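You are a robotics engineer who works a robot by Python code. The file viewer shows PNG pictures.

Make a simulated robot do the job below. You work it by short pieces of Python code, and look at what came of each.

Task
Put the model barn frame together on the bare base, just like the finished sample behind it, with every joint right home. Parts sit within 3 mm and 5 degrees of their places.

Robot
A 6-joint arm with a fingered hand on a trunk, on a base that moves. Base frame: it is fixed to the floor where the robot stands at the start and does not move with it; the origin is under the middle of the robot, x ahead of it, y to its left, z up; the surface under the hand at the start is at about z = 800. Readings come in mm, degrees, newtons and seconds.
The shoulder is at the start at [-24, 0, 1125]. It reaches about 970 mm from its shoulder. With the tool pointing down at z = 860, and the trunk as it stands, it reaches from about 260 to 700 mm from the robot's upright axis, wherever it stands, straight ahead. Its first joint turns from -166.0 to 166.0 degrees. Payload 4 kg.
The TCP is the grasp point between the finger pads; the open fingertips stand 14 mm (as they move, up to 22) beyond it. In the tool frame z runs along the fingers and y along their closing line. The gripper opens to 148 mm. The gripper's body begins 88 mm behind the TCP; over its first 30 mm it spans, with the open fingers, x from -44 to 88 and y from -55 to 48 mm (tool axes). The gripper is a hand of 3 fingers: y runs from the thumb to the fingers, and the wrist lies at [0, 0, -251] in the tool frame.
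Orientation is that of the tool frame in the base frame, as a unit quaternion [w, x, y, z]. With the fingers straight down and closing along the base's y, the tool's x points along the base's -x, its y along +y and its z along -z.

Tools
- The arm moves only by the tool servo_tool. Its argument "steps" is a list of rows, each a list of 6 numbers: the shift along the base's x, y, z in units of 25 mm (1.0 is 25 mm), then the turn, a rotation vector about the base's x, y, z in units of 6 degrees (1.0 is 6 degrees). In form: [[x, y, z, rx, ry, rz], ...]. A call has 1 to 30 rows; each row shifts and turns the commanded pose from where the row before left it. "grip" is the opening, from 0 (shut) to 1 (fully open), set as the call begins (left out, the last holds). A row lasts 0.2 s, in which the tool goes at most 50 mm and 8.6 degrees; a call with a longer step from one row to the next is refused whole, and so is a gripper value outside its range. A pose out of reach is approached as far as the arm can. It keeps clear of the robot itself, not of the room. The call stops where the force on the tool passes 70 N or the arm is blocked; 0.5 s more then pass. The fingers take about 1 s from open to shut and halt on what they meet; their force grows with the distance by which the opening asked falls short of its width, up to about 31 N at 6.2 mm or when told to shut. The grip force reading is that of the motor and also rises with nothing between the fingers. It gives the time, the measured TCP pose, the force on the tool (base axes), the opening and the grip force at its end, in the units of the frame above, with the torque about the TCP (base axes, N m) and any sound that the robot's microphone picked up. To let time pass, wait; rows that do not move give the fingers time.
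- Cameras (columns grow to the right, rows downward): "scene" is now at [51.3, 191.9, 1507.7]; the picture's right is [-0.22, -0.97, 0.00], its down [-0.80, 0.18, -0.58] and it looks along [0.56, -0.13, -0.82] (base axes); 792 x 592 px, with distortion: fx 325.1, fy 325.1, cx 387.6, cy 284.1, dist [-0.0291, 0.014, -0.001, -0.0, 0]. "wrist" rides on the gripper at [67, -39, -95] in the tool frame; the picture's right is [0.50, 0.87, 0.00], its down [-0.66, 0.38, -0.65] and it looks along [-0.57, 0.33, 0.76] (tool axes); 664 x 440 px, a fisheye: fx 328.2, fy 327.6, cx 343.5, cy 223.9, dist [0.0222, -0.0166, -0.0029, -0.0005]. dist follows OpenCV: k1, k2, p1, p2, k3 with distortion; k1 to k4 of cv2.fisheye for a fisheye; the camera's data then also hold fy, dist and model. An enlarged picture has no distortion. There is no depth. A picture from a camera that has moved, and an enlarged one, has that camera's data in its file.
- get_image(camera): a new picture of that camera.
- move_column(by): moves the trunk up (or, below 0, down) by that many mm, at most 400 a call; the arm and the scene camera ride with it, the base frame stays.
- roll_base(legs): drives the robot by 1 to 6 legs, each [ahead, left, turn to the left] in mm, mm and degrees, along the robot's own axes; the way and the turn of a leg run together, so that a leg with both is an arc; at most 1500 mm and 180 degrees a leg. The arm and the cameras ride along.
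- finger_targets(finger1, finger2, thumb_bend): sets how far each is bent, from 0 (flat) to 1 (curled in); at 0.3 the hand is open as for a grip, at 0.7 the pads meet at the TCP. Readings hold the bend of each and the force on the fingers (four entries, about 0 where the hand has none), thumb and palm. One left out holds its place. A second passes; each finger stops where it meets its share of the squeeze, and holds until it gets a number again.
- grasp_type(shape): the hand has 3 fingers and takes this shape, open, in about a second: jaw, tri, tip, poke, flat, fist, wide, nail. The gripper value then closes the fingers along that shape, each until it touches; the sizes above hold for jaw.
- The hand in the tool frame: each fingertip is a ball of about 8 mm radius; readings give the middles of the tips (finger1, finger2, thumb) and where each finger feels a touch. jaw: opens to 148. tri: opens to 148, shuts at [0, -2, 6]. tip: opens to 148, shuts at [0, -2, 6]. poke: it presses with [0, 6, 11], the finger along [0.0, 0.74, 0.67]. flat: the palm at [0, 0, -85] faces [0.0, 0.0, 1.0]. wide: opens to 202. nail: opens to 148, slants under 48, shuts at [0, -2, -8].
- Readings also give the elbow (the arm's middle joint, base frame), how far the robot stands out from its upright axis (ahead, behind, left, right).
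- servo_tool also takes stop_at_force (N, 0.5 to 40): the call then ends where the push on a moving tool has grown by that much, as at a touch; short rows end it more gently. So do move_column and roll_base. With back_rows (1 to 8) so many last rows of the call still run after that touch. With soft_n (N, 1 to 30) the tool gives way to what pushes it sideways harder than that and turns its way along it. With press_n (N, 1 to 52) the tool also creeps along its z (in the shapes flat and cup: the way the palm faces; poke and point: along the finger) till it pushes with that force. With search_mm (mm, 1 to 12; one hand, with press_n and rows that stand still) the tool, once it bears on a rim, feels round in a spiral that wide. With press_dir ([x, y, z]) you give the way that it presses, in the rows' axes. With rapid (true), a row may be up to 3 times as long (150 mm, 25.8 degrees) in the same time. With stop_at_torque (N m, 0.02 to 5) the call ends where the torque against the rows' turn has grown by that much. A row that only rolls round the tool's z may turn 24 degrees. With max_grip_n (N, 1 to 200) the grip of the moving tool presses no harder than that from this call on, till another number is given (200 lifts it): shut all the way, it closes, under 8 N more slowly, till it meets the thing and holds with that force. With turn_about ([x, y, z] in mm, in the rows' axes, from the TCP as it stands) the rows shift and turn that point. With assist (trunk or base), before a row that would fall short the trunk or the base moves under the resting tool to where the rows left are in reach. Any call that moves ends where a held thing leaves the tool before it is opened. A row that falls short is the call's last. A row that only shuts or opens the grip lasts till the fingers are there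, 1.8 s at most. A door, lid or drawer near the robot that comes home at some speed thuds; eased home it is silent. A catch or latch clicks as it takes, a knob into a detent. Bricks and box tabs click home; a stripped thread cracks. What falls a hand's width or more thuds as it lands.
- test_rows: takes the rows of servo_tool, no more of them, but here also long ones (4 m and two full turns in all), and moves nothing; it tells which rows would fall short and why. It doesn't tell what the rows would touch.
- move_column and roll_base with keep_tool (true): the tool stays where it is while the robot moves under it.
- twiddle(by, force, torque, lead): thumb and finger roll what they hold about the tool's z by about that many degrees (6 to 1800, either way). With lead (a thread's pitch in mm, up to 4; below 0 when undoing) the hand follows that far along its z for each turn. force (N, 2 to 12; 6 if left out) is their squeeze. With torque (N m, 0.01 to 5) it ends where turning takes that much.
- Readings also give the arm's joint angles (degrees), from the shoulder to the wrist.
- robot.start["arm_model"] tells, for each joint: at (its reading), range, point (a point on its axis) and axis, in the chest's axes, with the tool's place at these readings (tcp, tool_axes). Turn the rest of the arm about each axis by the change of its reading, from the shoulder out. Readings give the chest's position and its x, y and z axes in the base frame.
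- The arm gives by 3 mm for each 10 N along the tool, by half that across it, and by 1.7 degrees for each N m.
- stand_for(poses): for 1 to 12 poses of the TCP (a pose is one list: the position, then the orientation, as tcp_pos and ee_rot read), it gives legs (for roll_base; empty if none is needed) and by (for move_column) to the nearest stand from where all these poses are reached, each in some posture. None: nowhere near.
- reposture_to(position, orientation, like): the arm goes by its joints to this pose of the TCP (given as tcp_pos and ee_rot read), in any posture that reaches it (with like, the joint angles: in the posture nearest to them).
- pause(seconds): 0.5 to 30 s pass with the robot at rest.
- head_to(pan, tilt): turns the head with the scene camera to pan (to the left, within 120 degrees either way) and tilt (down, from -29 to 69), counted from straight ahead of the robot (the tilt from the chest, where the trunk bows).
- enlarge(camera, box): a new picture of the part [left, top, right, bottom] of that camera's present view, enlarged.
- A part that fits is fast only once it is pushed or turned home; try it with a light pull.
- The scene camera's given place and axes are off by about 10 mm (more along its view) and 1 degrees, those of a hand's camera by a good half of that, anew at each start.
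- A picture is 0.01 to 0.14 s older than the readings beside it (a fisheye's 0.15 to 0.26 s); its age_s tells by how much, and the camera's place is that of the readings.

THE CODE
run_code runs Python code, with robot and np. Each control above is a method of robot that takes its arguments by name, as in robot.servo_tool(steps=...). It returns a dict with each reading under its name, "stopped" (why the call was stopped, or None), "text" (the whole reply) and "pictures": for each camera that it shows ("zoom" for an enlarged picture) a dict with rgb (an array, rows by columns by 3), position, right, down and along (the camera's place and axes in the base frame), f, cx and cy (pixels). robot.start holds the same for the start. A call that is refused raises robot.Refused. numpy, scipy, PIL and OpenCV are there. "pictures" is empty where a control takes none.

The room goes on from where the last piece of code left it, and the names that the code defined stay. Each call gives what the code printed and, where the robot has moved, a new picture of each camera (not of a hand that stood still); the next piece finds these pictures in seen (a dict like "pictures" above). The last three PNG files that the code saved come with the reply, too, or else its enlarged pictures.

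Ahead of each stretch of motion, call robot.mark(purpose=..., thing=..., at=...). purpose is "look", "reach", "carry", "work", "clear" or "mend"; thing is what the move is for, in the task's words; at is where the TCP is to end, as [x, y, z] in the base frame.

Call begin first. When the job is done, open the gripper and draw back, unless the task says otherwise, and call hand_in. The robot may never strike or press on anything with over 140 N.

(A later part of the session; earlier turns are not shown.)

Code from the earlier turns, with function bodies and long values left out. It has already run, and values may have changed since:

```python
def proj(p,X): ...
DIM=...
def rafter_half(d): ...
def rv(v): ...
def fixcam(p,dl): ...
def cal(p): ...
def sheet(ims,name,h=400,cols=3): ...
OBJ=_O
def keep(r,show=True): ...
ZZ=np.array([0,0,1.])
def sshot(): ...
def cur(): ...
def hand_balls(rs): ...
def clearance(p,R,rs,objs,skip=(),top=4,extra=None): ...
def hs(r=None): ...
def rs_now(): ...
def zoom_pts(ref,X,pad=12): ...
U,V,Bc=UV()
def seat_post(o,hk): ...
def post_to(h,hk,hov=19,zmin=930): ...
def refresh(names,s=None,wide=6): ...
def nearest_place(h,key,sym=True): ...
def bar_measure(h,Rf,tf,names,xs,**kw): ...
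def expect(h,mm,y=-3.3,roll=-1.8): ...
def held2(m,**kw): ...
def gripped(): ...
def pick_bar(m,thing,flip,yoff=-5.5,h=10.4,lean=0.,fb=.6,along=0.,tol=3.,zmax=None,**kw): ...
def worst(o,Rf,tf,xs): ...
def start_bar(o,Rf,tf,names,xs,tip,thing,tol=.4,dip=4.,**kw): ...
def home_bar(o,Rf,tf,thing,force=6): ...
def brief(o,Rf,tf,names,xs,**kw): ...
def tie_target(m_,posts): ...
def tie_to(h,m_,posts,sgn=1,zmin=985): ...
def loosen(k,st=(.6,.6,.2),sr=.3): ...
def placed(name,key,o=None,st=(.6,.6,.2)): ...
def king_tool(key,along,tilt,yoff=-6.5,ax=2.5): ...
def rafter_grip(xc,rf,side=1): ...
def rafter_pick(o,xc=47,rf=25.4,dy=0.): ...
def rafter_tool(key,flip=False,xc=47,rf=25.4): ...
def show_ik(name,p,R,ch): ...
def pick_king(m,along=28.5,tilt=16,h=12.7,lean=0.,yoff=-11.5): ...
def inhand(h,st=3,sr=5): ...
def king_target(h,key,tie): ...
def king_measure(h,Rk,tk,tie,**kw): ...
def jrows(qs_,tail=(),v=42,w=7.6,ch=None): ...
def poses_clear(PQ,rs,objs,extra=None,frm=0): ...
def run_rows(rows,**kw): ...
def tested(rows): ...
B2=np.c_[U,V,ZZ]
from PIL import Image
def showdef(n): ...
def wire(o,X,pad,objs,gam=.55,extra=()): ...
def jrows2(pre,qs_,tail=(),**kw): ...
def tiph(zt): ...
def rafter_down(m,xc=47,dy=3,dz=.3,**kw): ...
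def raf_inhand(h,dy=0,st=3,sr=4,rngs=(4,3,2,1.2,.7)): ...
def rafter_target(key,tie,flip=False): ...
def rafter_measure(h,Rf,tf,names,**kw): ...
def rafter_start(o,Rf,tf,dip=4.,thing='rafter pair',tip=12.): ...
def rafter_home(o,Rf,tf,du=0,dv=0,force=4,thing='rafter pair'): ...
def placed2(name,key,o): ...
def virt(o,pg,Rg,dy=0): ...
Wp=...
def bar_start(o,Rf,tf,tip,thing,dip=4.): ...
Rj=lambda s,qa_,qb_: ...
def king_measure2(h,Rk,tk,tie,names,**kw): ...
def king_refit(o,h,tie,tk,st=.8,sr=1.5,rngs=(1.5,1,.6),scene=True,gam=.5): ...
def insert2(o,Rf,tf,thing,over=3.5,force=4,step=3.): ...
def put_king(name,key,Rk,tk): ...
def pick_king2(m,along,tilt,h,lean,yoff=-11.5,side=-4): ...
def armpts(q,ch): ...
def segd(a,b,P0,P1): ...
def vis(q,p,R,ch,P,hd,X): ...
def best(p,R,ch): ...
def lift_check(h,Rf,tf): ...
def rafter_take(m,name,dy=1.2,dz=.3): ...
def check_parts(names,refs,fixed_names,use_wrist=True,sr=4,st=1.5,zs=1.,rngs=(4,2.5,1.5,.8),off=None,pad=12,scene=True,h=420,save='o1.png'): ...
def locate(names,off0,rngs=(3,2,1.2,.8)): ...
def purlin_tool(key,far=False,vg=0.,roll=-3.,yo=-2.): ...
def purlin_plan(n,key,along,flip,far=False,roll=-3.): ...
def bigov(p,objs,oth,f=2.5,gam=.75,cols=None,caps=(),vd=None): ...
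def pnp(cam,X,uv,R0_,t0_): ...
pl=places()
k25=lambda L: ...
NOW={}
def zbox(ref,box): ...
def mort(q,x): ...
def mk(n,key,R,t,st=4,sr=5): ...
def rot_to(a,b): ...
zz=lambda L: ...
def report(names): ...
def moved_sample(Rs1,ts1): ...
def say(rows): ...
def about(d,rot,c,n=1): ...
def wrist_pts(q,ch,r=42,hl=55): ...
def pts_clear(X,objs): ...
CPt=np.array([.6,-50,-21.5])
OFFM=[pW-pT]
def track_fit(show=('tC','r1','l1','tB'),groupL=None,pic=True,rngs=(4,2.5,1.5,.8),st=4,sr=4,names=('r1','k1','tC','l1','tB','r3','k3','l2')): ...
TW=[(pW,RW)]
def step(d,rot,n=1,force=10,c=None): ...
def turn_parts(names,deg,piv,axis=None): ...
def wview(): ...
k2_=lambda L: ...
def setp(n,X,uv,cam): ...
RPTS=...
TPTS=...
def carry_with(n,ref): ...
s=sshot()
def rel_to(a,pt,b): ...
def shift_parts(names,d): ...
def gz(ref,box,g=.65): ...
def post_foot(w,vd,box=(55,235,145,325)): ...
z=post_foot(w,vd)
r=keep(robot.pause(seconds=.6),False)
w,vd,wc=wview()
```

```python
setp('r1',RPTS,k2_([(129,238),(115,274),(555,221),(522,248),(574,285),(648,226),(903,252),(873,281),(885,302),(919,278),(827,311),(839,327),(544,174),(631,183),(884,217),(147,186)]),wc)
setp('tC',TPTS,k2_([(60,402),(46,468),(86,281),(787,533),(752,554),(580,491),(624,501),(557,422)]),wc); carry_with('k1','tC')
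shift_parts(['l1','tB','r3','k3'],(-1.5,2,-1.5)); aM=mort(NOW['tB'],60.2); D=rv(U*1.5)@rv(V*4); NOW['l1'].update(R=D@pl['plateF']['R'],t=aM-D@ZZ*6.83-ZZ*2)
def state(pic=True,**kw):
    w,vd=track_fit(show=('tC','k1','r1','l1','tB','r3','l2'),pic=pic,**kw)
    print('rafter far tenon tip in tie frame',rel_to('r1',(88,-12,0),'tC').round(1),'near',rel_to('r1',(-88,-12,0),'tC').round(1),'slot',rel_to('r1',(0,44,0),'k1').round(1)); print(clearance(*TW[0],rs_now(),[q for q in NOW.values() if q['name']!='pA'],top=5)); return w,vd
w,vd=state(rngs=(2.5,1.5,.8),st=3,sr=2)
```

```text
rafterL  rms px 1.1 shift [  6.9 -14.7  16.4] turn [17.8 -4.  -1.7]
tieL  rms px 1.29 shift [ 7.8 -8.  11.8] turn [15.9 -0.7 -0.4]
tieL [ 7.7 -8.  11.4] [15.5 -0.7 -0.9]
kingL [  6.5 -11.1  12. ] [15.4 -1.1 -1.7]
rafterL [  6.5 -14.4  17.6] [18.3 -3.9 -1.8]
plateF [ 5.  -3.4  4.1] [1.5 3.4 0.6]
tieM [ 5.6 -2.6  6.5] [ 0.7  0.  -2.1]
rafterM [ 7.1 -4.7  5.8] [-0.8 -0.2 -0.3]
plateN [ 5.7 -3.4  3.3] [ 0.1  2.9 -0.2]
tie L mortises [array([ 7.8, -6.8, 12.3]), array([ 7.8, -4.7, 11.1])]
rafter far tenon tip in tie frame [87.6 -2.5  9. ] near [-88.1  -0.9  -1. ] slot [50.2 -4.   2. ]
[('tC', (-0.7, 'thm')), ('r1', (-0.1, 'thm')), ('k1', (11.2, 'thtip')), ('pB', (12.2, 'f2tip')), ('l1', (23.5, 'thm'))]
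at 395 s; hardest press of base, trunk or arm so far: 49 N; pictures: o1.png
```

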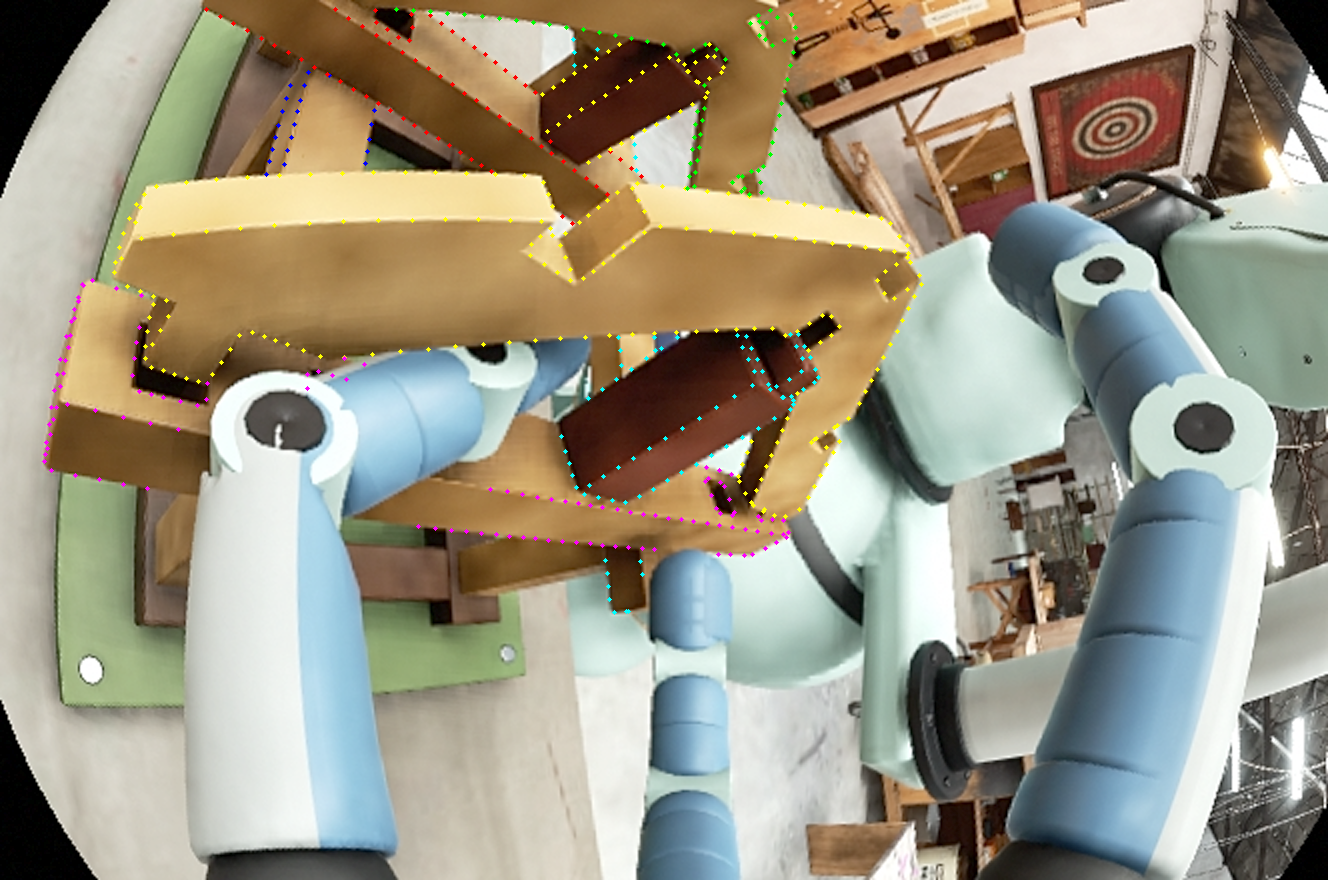

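```python
def go_on(d,yaw=1.5,turn=-1.,f=1.):
    r=step(d,(0,0,yaw),force=5); r=keep(robot.pause(seconds=.6),False); print((np.array(r['force'])@B2).round(1),r['finger forces'],r['touch'])
    d=np.array(d,float)*f; shift_parts(['r1','k1','tC'],d*[1.2,.7,1.1]); shift_parts(['l1','tB','r3','k3'],d*.5); turn_parts(['r1','k1','tC'],turn,NOW['tC']['t'])
    return state(rngs=(3.5,2.5,1.5,.8),st=2.5,sr=2.5)
w,vd=go_on((-2,3,-3))
```

```text
F(u,v,z) [-0.3 -0.1 -0.9] ff [0.0, 0.0, 0.0, 0.1, 0.5, 0.0] None [] [None, None, [7.9, -47.3, -20.8]]
[-0.6 -0.1 -1.5] [0.0, 0.0, 0.0, 0.1, 0.4, 0.0] [None, None, [8.2, -47.1, -20.7]]
tieL [ 5.4 -5.3  9.9] [14.3 -0.1 -1.3]
kingL [ 4.5 -8.1 10.2] [14.9 -3.5 -2.6]
rafterL [  4.4 -11.   16.4] [17.1 -3.5 -2. ]
plateF [ 2.9 -0.8  2.3] [0.8 2.6 1.4]
tieM [ 3.  -0.8  4.4] [ 0.   0.2 -1.9]
rafterM [ 3.7 -3.2  4.2] [-0.9 -0.6  0.7]
plateN [ 4.8 -0.8  3.3] [-0.2  1.3  0.1]
tie L mortises [array([ 5.5, -4.6, 10.2]), array([ 5.5, -1.8, 10.2])]
rafter far tenon tip in tie frame [87.6 -1.7  9.1] near [-88.1  -0.8  -1.1] slot [50.6 -2.9 -0.6]
[('tC', (-1.5, 'thm')), ('r1', (-0.2, 'thm')), ('pB', (10.4, 'f2tip')), ('k1', (13.1, 'thtip')), ('l2', (21.0, 'f2d'))]
at 396 s; hardest press of base, trunk or arm so far: 49 N; pictures: scene, wrist, o1.png
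```

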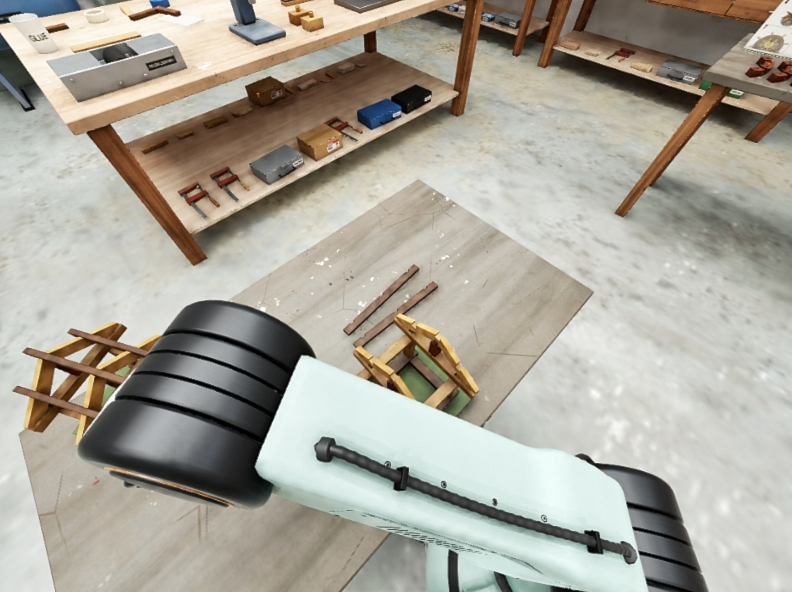

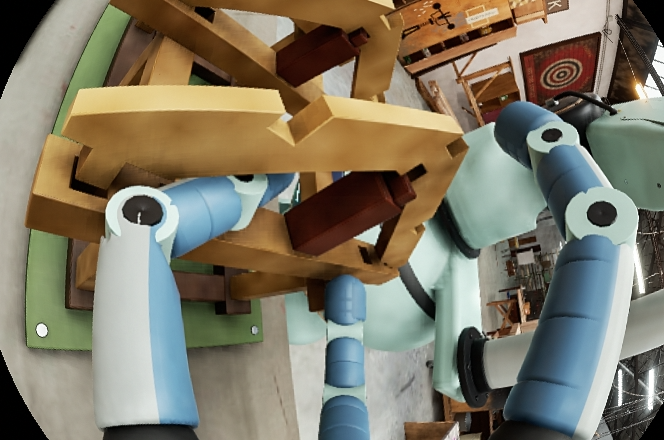

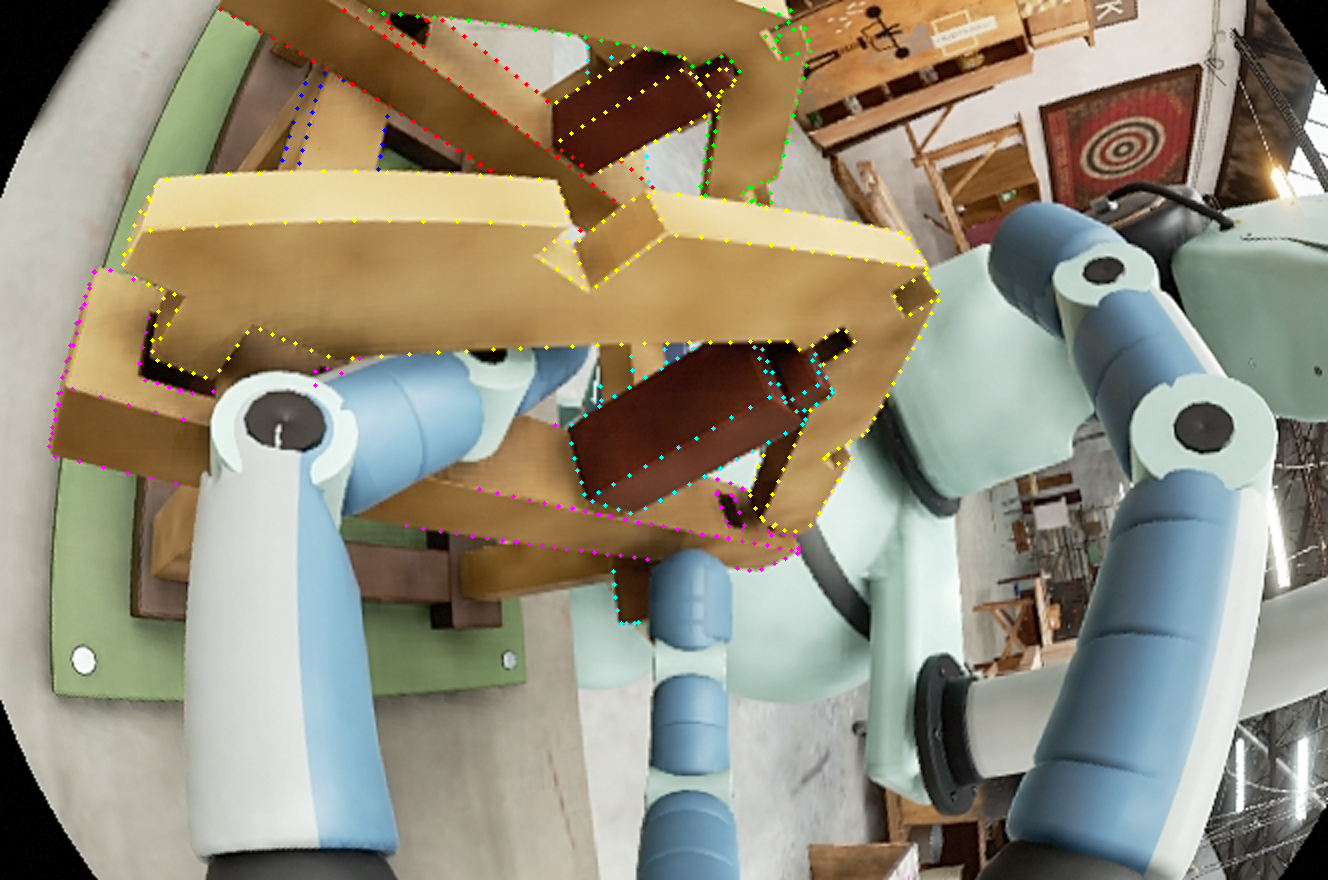

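```python
w,vd=go_on((-2,3,-3),yaw=1.0,turn=-1.5,f=.8)
```

```text
F(u,v,z) [-0.4  0.4  1.3] ff [0.0, 0.1, 0.1, 0.0, 2.0, 0.0] None [] [None, None, [-4.1, -53.6, -28.9]]
[-0.1  0.1  1.8] [0.0, 0.1, 0.0, 0.0, 1.8, 0.0] [None, None, [-3.2, -54.0, -28.3]]
tieL [ 2.8 -3.1  8.7] [ 9.9  0.1 -1. ]
kingL [ 1.9 -5.2  8.9] [11.3 -4.9 -2.2]
rafterL [ 1.8 -7.7 15.3] [12.8 -3.3 -1.4]
plateF [1.2 0.8 1.6] [1.9 1.4 0.8]
tieM [1.6 0.  3.9] [-0.2 -0.2 -1.1]
rafterM [ 2.1 -2.   3.7] [-0.8 -0.6  0.8]
plateN [ 3.4 -0.4  3. ] [-0.5  0.7  0.7]
tie L mortises [array([ 2.7, -2.7,  8.7]), array([ 2.8, -0.6,  9. ])]
rafter far tenon tip in tie frame [87.6 -1.6  8.9] near [-88.1  -1.   -1.5] slot [50.7 -2.3 -1.8]
[('tC', (-2.1, 'thm')), ('r1', (-0.2, 'thm')), ('pB', (11.3, 'f2tip')), ('k1', (13.7, 'thtip')), ('l1', (19.1, 'thm'))]
at 398 s; hardest press of base, trunk or arm so far: 49 N; pictures: scene, wrist, o1.png
```

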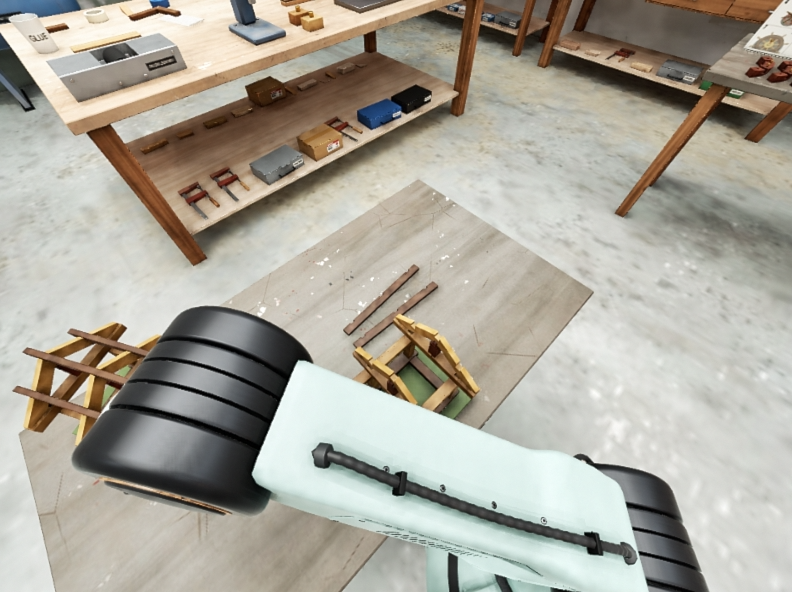

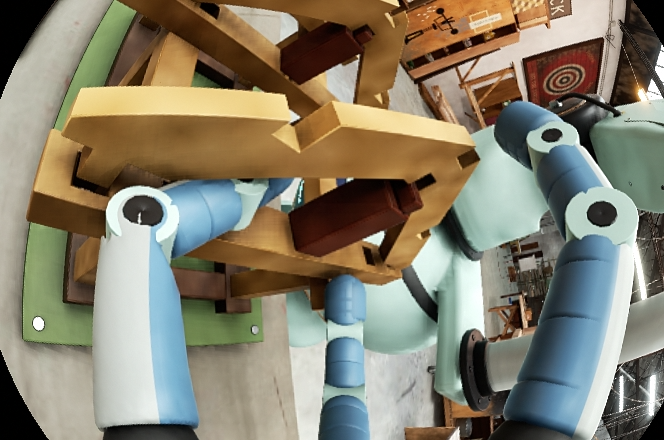

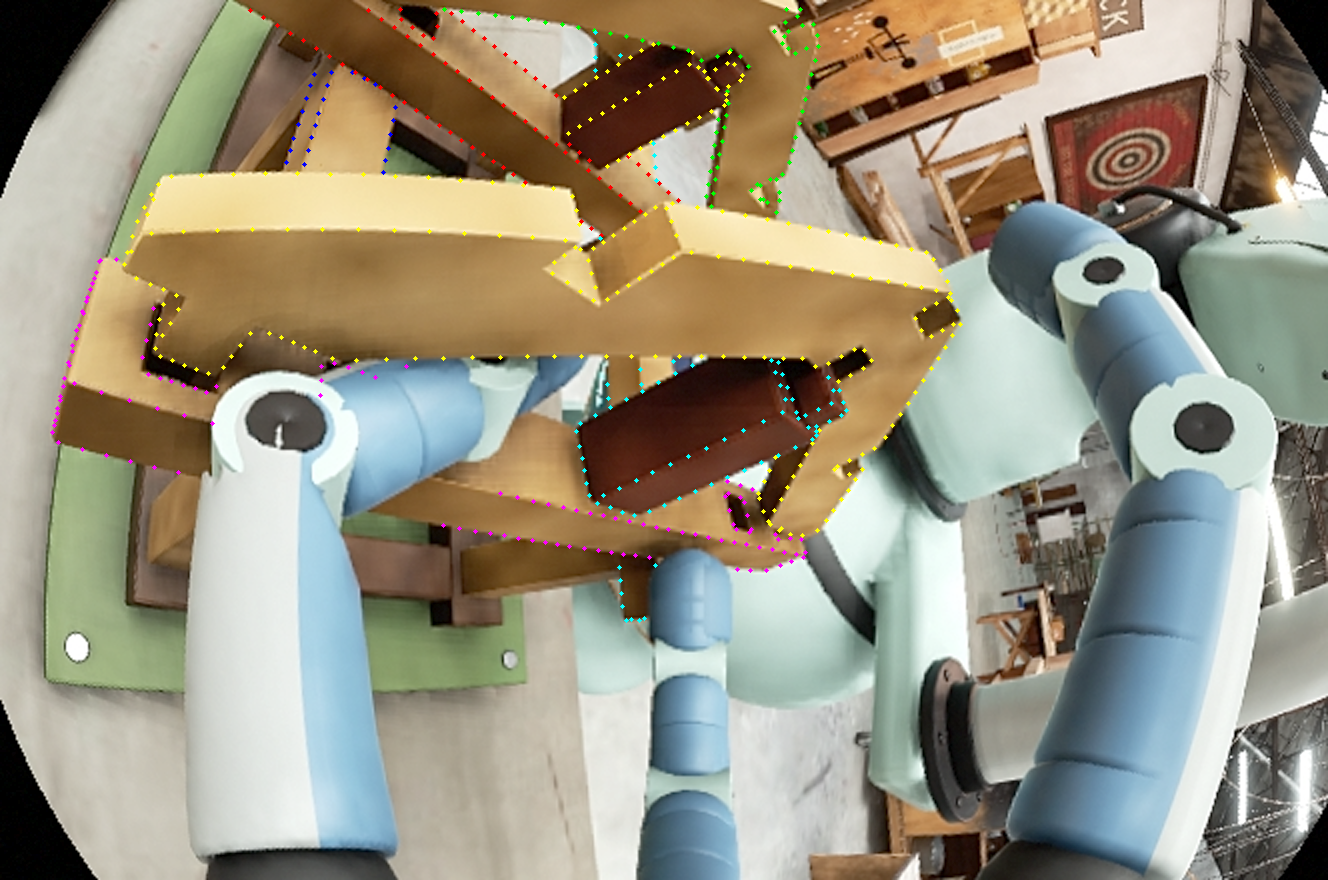

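```python
for n in ['state','step','go_on','track_fit','wview','report']:
    try:
        showdef(n)
    except Exception as e:
        print(n,e)
```

```text
state none
step none
go_on none
track_fit none
wview none
report none
at 398 s; hardest press of base, trunk or arm so far: 49 N; pictures: none, as the robot has not moved
```

```python
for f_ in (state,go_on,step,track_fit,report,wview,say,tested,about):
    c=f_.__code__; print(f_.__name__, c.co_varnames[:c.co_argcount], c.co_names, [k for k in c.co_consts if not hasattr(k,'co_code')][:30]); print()
state()
```

```text
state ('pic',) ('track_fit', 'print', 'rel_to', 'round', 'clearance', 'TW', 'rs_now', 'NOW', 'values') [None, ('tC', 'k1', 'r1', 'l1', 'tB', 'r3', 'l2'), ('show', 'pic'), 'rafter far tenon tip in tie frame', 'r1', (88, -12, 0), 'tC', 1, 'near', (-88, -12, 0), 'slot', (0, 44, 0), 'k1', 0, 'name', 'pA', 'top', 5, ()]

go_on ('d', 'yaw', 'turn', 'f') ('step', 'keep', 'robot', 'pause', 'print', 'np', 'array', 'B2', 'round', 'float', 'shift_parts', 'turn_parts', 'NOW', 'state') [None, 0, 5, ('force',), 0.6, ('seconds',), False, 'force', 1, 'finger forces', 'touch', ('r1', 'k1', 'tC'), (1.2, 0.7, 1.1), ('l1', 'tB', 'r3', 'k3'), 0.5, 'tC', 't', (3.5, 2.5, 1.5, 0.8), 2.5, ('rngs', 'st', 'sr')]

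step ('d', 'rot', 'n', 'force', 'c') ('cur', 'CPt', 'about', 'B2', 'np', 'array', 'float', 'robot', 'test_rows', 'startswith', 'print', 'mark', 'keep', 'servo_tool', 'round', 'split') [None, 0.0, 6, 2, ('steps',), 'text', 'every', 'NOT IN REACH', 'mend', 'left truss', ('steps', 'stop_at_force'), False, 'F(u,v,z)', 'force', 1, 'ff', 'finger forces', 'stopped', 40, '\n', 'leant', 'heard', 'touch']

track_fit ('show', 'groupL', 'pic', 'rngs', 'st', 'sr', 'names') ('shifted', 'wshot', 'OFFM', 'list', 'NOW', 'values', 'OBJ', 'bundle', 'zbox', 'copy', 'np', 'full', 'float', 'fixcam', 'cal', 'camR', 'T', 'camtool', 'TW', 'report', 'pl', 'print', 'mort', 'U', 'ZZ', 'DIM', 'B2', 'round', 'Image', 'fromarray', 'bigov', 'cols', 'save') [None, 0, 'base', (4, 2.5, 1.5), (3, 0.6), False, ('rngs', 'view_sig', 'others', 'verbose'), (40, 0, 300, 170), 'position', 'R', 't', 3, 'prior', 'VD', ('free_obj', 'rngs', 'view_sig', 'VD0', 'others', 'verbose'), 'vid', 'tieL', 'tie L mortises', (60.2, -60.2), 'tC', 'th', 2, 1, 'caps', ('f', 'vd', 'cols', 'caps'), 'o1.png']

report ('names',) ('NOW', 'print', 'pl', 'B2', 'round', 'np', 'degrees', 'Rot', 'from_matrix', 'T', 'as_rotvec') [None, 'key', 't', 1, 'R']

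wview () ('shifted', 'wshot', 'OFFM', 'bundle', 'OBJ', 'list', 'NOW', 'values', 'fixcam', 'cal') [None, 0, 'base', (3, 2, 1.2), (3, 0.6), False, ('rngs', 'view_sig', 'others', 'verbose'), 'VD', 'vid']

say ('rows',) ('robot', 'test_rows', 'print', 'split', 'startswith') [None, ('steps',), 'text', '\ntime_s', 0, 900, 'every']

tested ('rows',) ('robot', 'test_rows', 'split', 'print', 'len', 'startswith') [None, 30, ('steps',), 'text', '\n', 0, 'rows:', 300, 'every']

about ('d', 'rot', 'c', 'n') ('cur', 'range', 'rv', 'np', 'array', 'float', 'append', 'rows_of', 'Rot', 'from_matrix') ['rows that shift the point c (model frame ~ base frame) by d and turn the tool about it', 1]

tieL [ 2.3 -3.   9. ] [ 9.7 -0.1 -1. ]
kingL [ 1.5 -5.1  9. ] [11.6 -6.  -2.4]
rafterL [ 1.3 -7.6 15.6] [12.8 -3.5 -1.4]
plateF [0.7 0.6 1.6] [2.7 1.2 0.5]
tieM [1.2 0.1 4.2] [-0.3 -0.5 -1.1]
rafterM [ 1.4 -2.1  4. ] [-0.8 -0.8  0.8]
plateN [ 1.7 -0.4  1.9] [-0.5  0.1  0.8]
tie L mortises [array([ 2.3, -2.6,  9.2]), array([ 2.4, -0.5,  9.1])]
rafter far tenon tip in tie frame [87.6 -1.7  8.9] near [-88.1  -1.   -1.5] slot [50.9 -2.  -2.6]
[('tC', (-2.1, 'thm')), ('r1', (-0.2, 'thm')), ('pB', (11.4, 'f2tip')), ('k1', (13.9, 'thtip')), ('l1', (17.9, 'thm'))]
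at 398 s; hardest press of base, trunk or arm so far: 49 N; pictures: o1.png
```

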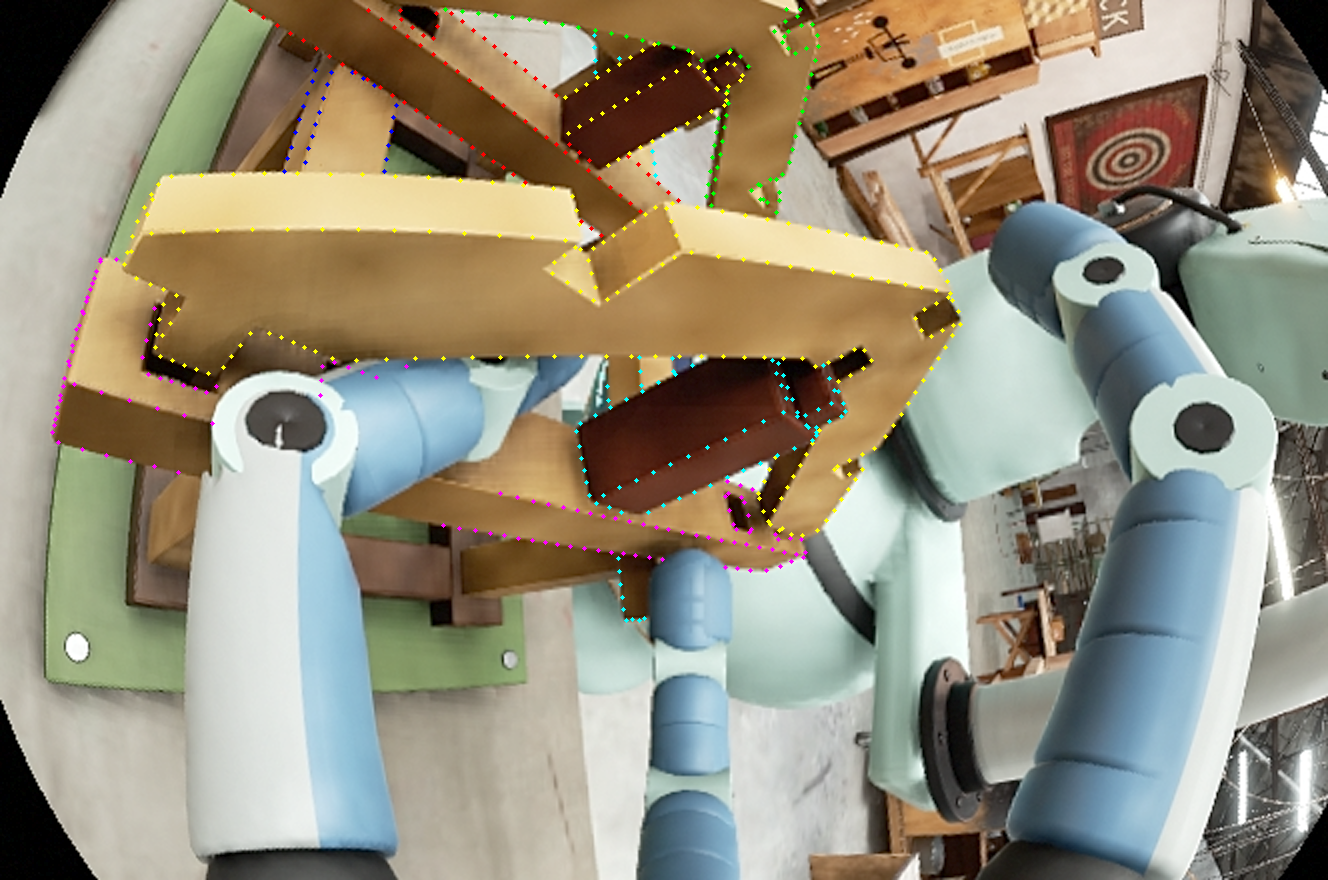

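```python
p,R=cur()
print('tcp uvz',(p@B2).round(1)); print('tool axes in uvz\n',(B2.T@R).round(2))
print(DIM)
print('TW',TW, 'CPt',CPt, 'OFFM',OFFM)
print(rs_now())
hb=hand_balls(rs_now())
print(type(hb))
try:
    for b in hb: print(b)
except Exception as e: print(e)
for k,o in NOW.items(): print(k,o['kind'],o['key'] if 'key' in o else None,(o['t']@B2).round(1))
print({k:(o['t']@B2).round(1).tolist() for k,o in OBJ.items()})
s=sshot()
z=zoom_pts(s,np.array([Wp(300,-260,800),Wp(510,-20,800),Wp(300,-20,1030),Wp(510,-260,1030),Wp(510,-20,1030)]),10)
Image.fromarray(z['rgb']).save('o1.png'); Image.fromarray(s['rgb']).save('o2.png')
```

```text
tcp uvz [415.5 -38.7 973.3]
tool axes in uvz
 [[ 0.34 -0.81 -0.49]
 [-0.4   0.35 -0.85]
 [ 0.85  0.48 -0.2 ]]
{'zt': np.float64(800.8383615843201), 'pw': np.float64(17.417000654018494), 'pL': np.float64(79.84029062622066), 'pt': np.float64(9.094267421069667), 'ps': np.float64(12.79605288237631), 'pl': np.float64(24.90883645222661), 'kL': np.float64(43.81185855140069), 'kg': np.float64(7.897641212587831), 'kt': np.float64(6.9399921891938146), 'ks': np.float64(12.813171915823212), 'tL': np.float64(207.09848619126544), 'tw': np.float64(19.72525721808616), 'th': np.float64(17.111582770855243), 'hh': np.float64(11.264911195526524), 'a': np.float64(60.21705274702234), 'b': np.float64(88.03202707929232), 'pitch': np.float64(105.31478927702774), 'lL': np.float64(258.70259075845723), 'sL': np.float64(249.82736766316614), 'sw': np.float64(25.502796330049524), 'sh': np.float64(15.83574215892768), 'bh': np.float64(11.341189102949725), 'bL': np.float64(299.9311778489493), 'bW': np.float64(199.93719066774244), 'uL': np.float64(269.717300912514), 'uw': np.float64(19.46939517984156), 'ut': np.float64(9.532088679668494), 'un': np.float64(11.17252411997089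), 'ud': np.float64(3.967093730660781), 'rt': np.float64(9.454619720665988), 'r_e': np.float64(101.96370310116387), 'r_eh': np.float64(6.547871898025929), 'r_tw': np.float64(9.899386690032438), 'r_tl': np.float64(11.95006044544108), 'r_f': np.float64(69.96153423744896), 'r_ix': np.float64(9.38725596786725), 'r_iy': np.float64(44.0760546280862), 'r_sx': np.float64(4.388128490146988), 'r_sy': np.float64(53.0214518188879), 'r_nx': np.float64(5.396572517507272), 'r_ny': np.float64(63.91136639488477), 'r_top': np.float64(72.0841137571866), 'r_n0': np.float64(49.590000666815804), 'r_n1': np.float64(60.347518136402705), 'r_nf': np.float64(28.894298065956075), 'lh': np.float64(13.657001097595801), 'lw': np.float64(19.924578781636495), 'cy': np.float64(105.34070473866272), 'cw': np.float64(19.31954430496376), 'ch': np.float64(15.768223956332736)}
TW [(array([405.82,  82.97, 974.51]), array([[ 0.43, -0.87, -0.22],
       [-0.29,  0.1 , -0.95],
       [ 0.85,  0.47, -0.21]]))] CPt [  0.6 -50.  -21.5] OFFM [array([-3.24,  0.56,  1.2 ])]
[68.98569120214655, 54.63620667976084, 29.2]
<class 'tuple'>
['f1tip', 'f1d', 'f1d', 'f1d', 'f1m', 'f1m', 'f1m', 'f1m', 'f1m', 'f1p', 'f1p', 'f1p', 'f1p', 'f1p', 'f1p', 'palm', 'f2tip', 'f2d', 'f2d', 'f2d', 'f2m', 'f2m', 'f2m', 'f2m', 'f2m', 'f2p', 'f2p', 'f2p', 'f2p', 'f2p', 'f2p', 'palm', 'thtip', 'thd', 'thd', 'thd', 'thm', 'thm', 'thm', 'thm', 'thm', 'thp', 'thp', 'thp', 'thp', 'thp', 'thp', 'palm', 'palm', 'wrist', 'wrist', 'wrist', 'wrist', 'wrist', 'cam', 'cam', 'cam', 'cam']
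[[  59.74   34.49    6.  ]
 [  63.08   36.42   -2.68]
 [  66.18   38.21  -10.74]
 [  69.28   40.    -18.8 ]
 [  69.28   40.    -18.8 ]
 [  65.82   38.    -24.85]
 [  62.36   36.    -30.9 ]
 [  58.89   34.    -36.95]
 [  55.43   32.    -43.  ]
 [  55.43   32.    -43.  ]
 [  50.58   29.2   -52.  ]
 [  45.73   26.4   -61.  ]
 [  40.88   23.6   -70.  ]
 [  36.03   20.8   -79.  ]
 [  31.18   18.    -88.  ]
 [  28.58   16.5  -104.  ]
 [ -47.32   27.32    6.  ]
 [ -50.95   29.42   -1.67]
 [ -54.33   31.37   -8.8 ]
 [ -57.71   33.32  -15.93]
 [ -57.71   33.32  -15.93]
 [ -56.24   32.47  -22.7 ]
 [ -54.77   31.62  -29.46]
 [ -53.3    30.77  -36.23]
 [ -51.83   29.92  -43.  ]
 [ -51.83   29.92  -43.  ]
 [ -47.7    27.54  -52.  ]
 [ -43.57   25.15  -61.  ]
 [ -39.44   22.77  -70.  ]
 [ -35.31   20.38  -79.  ]
 [ -31.18   18.    -88.  ]
 [ -28.58   16.5  -104.  ]
 [   0.    -29.2     6.  ]
 [   0.    -33.4    -2.05]
 [   0.    -37.3    -9.52]
 [   0.    -41.2   -17.  ]
 [   0.    -41.2   -17.  ]
 [   0.    -45.36  -24.25]
 [   0.    -49.52  -31.5 ]
 [   0.    -53.68  -38.75]
 [   0.    -57.84  -46.  ]
 [   0.    -57.84  -46.  ]
 [   0.    -53.47  -54.4 ]
 [   0.    -49.1   -62.8 ]
 [   0.    -44.74  -71.2 ]
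 [   0.    -40.37  -79.6 ]
 [   0.    -36.    -88.  ]
 [   0.    -33.   -104.  ]
 [  -0.     -0.   -128.  ]
 [   0.      0.   -160.  ]
 [   0.      0.   -183.33]
 [   0.      0.   -206.67]
 [   0.      0.   -230.  ]
 [  -0.     -0.   -255.  ]
 [  72.    -41.5  -100.  ]
 [  66.    -38.   -108.  ]
 [  50.5   -29.   -121.5 ]
 [  35.    -20.   -135.  ]]
[ 8.3   9.5   9.75 10.    9.5  10.   10.5  11.   11.5  11.5  11.6  11.7  11.8  11.9  12.   18.    8.3   9.5   9.75 10.    9.5  10.   10.5  11.   11.5  11.5
 11.6  11.7  11.8  11.9  12.   18.    8.3   9.5   9.75 10.    9.5  10.   10.5  11.   11.5  11.5  11.6  11.7  11.8  11.9  12.   18.   42.   44.   46.   48.
 50.   62.   21.   14.   14.   14.  ]
r1 rafter rafterL [404.3 -39.4 954.2]
k1 king kingL [404.4 -36.9 947.6]
tC tie tieL [405.3 -34.8 939.1]
r3 rafter rafterM [ 404.4 -139.2  942.6]
k3 king kingM [ 402.2 -140.9  941.4]
tB tie tieM [ 404.2 -137.   934.2]
l1 plate plateF [ 463.9 -136.5  916.3]
l2 plate plateN [ 344.5 -137.4  916.6]
pB post postNL [350.2 -32.1 840.6]
pE post postNM [ 342.8 -137.1  828. ]
pF post postNR [ 342.1 -244.5  829.7]
pC post postFR [ 464.  -242.9  831.9]
pD post postFM [ 466.4 -137.8  832.6]
r2 rafter rafterR [ 411.1 -256.4  943.1]
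k2 king kingR [ 411.2 -256.4  943.3]
tA tie tieR [ 411.3 -255.1  934.3]
pA post postFL [463.2 -31.8 840.8]
Traceback (most recent call last):
  File "code212", line 12, in <module>
    print({k:(o['t']@B2).round(1).tolist() for k,o in OBJ.items()})
              ~^^^^^
KeyError: 't'
at 398 s; hardest press of base, trunk or arm so far: 49 N; pictures: none, as the robot has not moved
```

```python
p,R=cur()
nm,C,rad=hand_balls(rs_now())
Xw=p+C@R.T
o=NOW['r1']; t=NOW['tC']
print('rafter axes uvz\n',(B2.T@o['R']).round(2)); print('tie axes\n',(B2.T@t['R']).round(2))
for n_,x,r_ in zip(nm,Xw,rad):
    if n_.startswith('th') or n_.startswith('f2'):
        print(n_,(x@B2).round(1),'raf',((x-o['t'])@o['R']).round(1),'tie',((x-t['t'])@t['R']).round(1),r_)
s=sshot()
z=zoom_pts(s,np.array([Wp(300,-260,800),Wp(510,-20,800),Wp(300,-20,1030),Wp(510,-260,1030),Wp(510,-20,1030)]),10)
Image.fromarray(z['rgb']).save('o1.png'); Image.fromarray(s['rgb']).save('o2.png')
print(rafter_half(DIM))
```

```text
rafter axes uvz
 [[ 1.   -0.06 -0.02]
 [-0.03 -0.22 -0.97]
 [ 0.06  0.97 -0.22]]
tie axes
 [[ 1.    0.02 -0.  ]
 [-0.02  0.99 -0.17]
 [ 0.    0.17  0.99]]
f2tip [374.5 -15.5 944.9] raf [-30.9 -12.4 -20.7] tie [-31.1  19.4   2.6] 8.3
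f2d [375.4  -6.8 944.4] raf [-30.4 -14.9 -29.1] tie [-30.4  27.9   0.6] 9.5
f2d [376.1   1.2 943.9] raf [-29.9 -17.2 -36.8] tie [-29.8  35.8  -1.3] 9.75
f2d [376.9   9.3 943.4] raf [-29.5 -19.5 -44.6] tie [-29.2  43.7  -3.1] 10.0
f2m [376.9   9.3 943.4] raf [-29.5 -19.5 -44.6] tie [-29.2  43.7  -3.1] 9.5
f2m [381.3  14.2 945.6] raf [-25.  -18.7 -49.9] tie [-24.8  49.   -1.7] 10.0
f2m [385.8  19.1 947.8] raf [-20.6 -17.9 -55.3] tie [-20.4  54.2  -0.4] 10.5
f2m [390.3  23.9 950.1] raf [-16.1 -17.1 -60.6] tie [-16.   59.5   1. ] 11.0
f2m [394.7  28.8 952.3] raf [-11.7 -16.3 -65.9] tie [-11.7  64.7   2.3] 11.5
f2p [394.7  28.8 952.3] raf [-11.7 -16.3 -65.9] tie [-11.7  64.7   2.3] 11.5
f2p [402.4  34.  956.5] raf [ -3.9 -13.8 -72. ] tie [-4.  70.6  5.6] 11.6
f2p [410.1  39.2 960.7] raf [  3.8 -11.3 -78.1] tie [ 3.6 76.6  8.8] 11.7
f2p [417.8  44.3 964.9] raf [ 11.6  -8.9 -84.2] tie [11.2 82.5 12.1] 11.8
f2p [425.5  49.5 969.1] raf [ 19.4  -6.4 -90.4] tie [18.8 88.5 15.3] 11.9
f2p [433.2  54.7 973.3] raf [ 27.1  -3.9 -96.5] tie [26.4 94.4 18.6] 12.0
thtip [436.1 -53.9 958. ] raf [32.4  4.9 12.8] tie [ 31.1 -15.1  21.8] 8.3
thd [443.4 -48.5 957.7] raf [39.5  2.9  7.5] tie [38.3 -9.8 20.5] 9.5
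thd [450.2 -43.5 957.3] raf [46.1  1.   2.5] tie [45.  -4.8 19.2] 9.75
thd [456.9 -38.5 956.9] raf [52.7 -0.8 -2.4] tie [51.7  0.2 18. ] 10.0
thm [456.9 -38.5 956.9] raf [52.7 -0.8 -2.4] tie [51.7  0.2 18. ] 9.5
thm [463.8 -33.8 956.4] raf [59.4 -2.8 -7. ] tie [58.5  4.9 16.7] 10.0
thm [470.7 -29.1 955.9] raf [ 66.1  -4.8 -11.6] tie [65.3  9.6 15.4] 10.5
thm [477.6 -24.3 955.4] raf [ 72.8  -6.8 -16.2] tie [72.1 14.3 14. ] 11.0
thm [484.4 -19.6 954.9] raf [ 79.5  -8.8 -20.8] tie [78.9 18.9 12.7] 11.5
thp [484.4 -19.6 954.9] raf [ 79.5  -8.8 -20.8] tie [78.9 18.9 12.7] 11.5
thp [485.  -11.  958.7] raf [ 80.   -7.  -30.1] tie [79.3 28.1 15. ] 11.6
thp [485.6  -2.3 962.5] raf [ 80.5  -5.2 -39.4] tie [79.7 37.3 17.3] 11.7
thp [486.1   6.3 966.3] raf [ 81.   -3.5 -48.7] tie [80.1 46.5 19.6] 11.8
thp [486.7  15.  970.1] raf [ 81.5  -1.7 -57.9] tie [80.5 55.6 21.9] 11.9
thp [487.3  23.6 973.9] raf [ 82.    0.1 -67.2] tie [81.  64.8 24.2] 12.0
[[  4.39  53.02]
 [  4.39  44.08]
 [  9.39  44.08]
 [ 69.96   0.  ]
 [ 83.08   0.  ]
 [ 83.08 -11.95]
 [ 92.98 -11.95]
 [ 92.98   0.  ]
 [101.96   0.  ]
 [101.96   6.55]
 [ 60.35  34.79]
 [ 60.35  28.89]
 [ 49.59  28.89]
 [ 49.59  42.09]
 [  5.4   72.08]
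 [  5.4   63.91]]
at 398 s; hardest press of base, trunk or arm so far: 49 N; pictures: o1.png, o2.png
```

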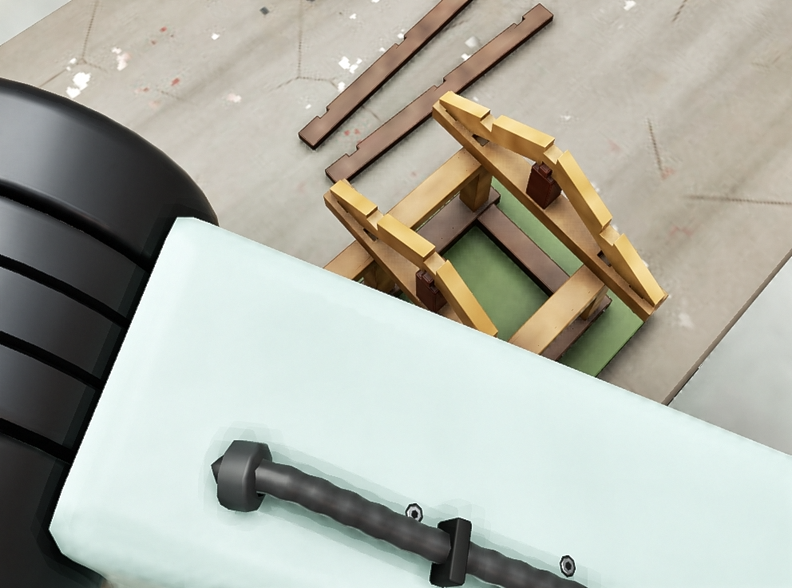

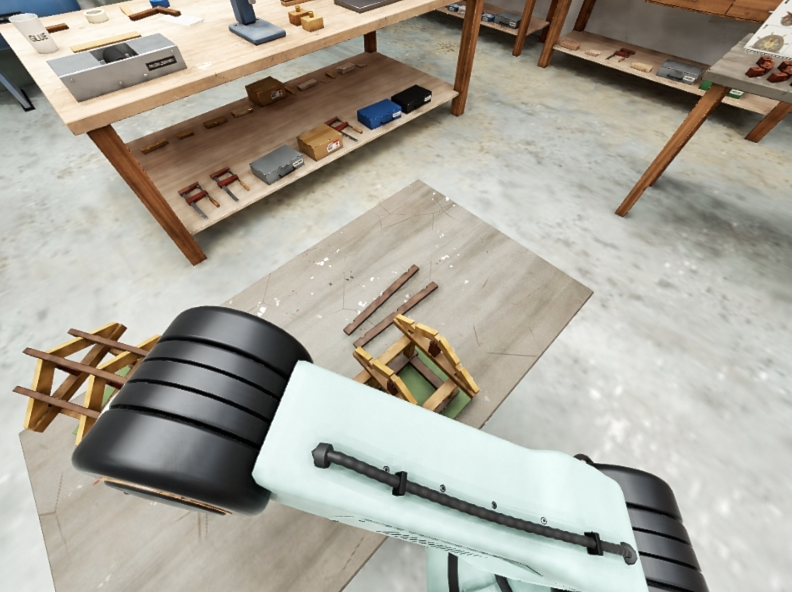

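```python
st_=robot.pause(seconds=0.5) if False else None
print([k for k in hs().keys()] if isinstance(hs(),dict) else type(hs()))
go_on((0,1.5,-3),yaw=0.0,turn=-2.0,f=1.0)
```

```text
{'bend': [0.37, 0.45, 0.59], 'finger forces': [0.0, 0.1, 0.0, 0.0, 1.8, 0.0], 'fingertips': [[58.7, 36.3, 6.6], [-47.5, 27.0, 6.2], [0.3, -29.2, 6.0]], 'touch': [None, None, [-3.2, -54.0, -28.3]]}
{'bend': [0.37, 0.45, 0.59], 'finger forces': [0.0, 0.1, 0.0, 0.0, 1.8, 0.0], 'fingertips': [[58.7, 36.3, 6.6], [-47.5, 27.0, 6.2], [0.3, -29.2, 6.0]], 'touch': [None, None, [-3.2, -54.0, -28.3]]}
<class 'NoneType'>
F(u,v,z) [-0.1 -0.7  0.3] ff [0.1, 0.1, 0.0, 0.0, 0.8, 0.0] None [] [None, None, [1.0, -51.7, -26.7]]
[-0.3 -0.4  0.8] [0.0, 0.0, 0.0, 0.0, 0.5, 0.1] [None, None, [4.9, -50.4, -25.0]]
tieL [ 2.  -2.1  6.2] [ 6.8  0.1 -0.8]
kingL [ 1.  -3.5  6.5] [ 7.8 -4.2 -1.8]
rafterL [ 1.  -5.8 13.1] [ 9.5 -3.4 -1.2]
plateF [0.5 1.1 1.3] [2.8 1.  0.4]
tieM [0.9 0.4 3.6] [-0.5 -0.5 -1. ]
rafterM [ 0.3 -2.4  3.2] [-0.8 -0.6  0.2]
plateN [ 1.8 -0.3  1.4] [-1.1 -0.6  1.4]
tie L mortises [array([ 2. , -1.9,  6.1]), array([ 2. , -0.2,  6.4])]
rafter far tenon tip in tie frame [87.6 -1.7  9.2] near [-88.1  -0.9  -1.4] slot [50.8 -2.7 -1.2]
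[('tC', (-1.7, 'thm')), ('r1', (-0.2, 'thm')), ('pB', (13.1, 'f2tip')), ('k1', (13.6, 'thtip')), ('l1', (14.8, 'thm'))]
at 400 s; hardest press of base, trunk or arm so far: 49 N; pictures: scene, wrist, o1.png
```

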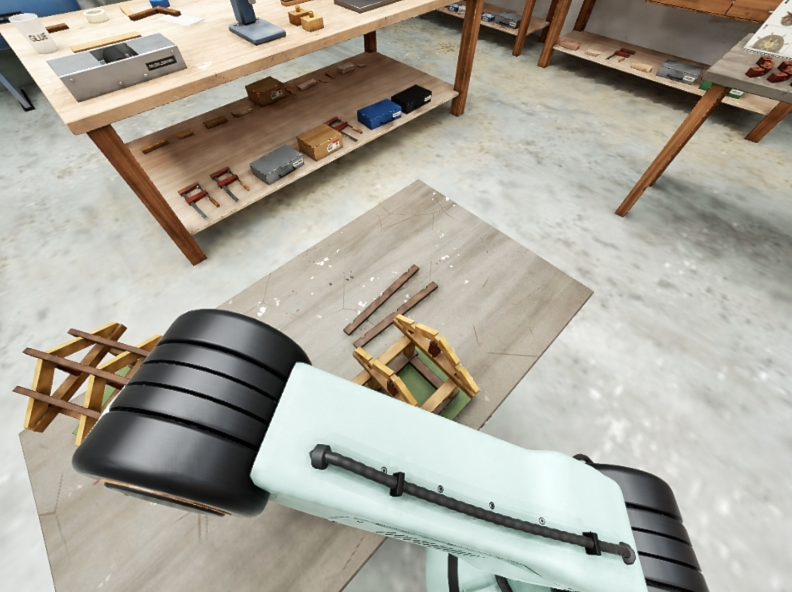

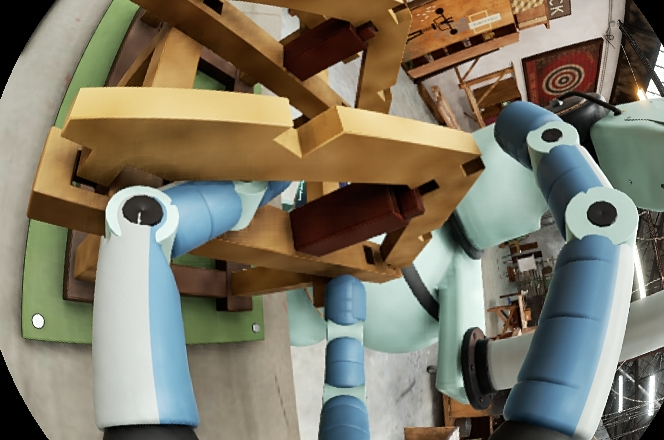

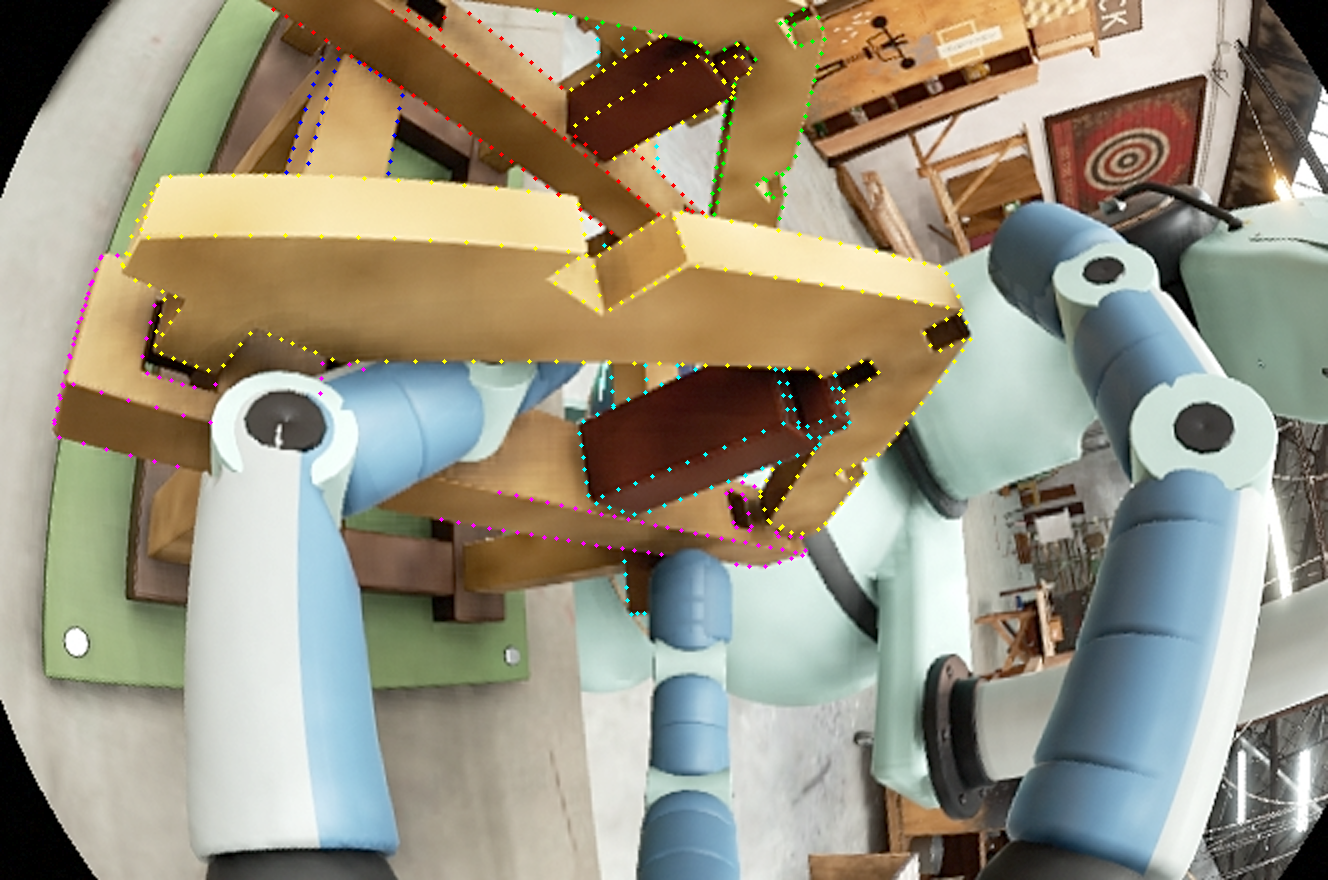

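```python
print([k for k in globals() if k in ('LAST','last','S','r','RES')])
go_on((0,1.5,-3),yaw=0.0,turn=-2.5,f=1.0)
```

```text
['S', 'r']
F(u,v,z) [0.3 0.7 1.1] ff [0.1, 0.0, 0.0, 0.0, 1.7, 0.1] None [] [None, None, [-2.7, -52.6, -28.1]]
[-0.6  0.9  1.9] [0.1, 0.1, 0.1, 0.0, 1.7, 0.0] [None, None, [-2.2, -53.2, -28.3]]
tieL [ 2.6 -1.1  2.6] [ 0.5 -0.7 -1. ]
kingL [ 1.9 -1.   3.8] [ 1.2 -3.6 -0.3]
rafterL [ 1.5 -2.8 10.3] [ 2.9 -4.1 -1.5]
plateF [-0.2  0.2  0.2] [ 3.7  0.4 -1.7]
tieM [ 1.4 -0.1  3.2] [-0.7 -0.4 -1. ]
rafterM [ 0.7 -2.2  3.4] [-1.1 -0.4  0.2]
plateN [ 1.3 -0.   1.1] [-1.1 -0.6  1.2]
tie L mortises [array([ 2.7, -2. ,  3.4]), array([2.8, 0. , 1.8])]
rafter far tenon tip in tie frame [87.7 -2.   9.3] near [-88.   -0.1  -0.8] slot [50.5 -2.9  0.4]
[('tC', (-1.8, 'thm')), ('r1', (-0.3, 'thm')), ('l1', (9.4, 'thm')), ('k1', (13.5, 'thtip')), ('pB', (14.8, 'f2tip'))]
at 402 s; hardest press of base, trunk or arm so far: 49 N; pictures: scene, wrist, o1.png
```

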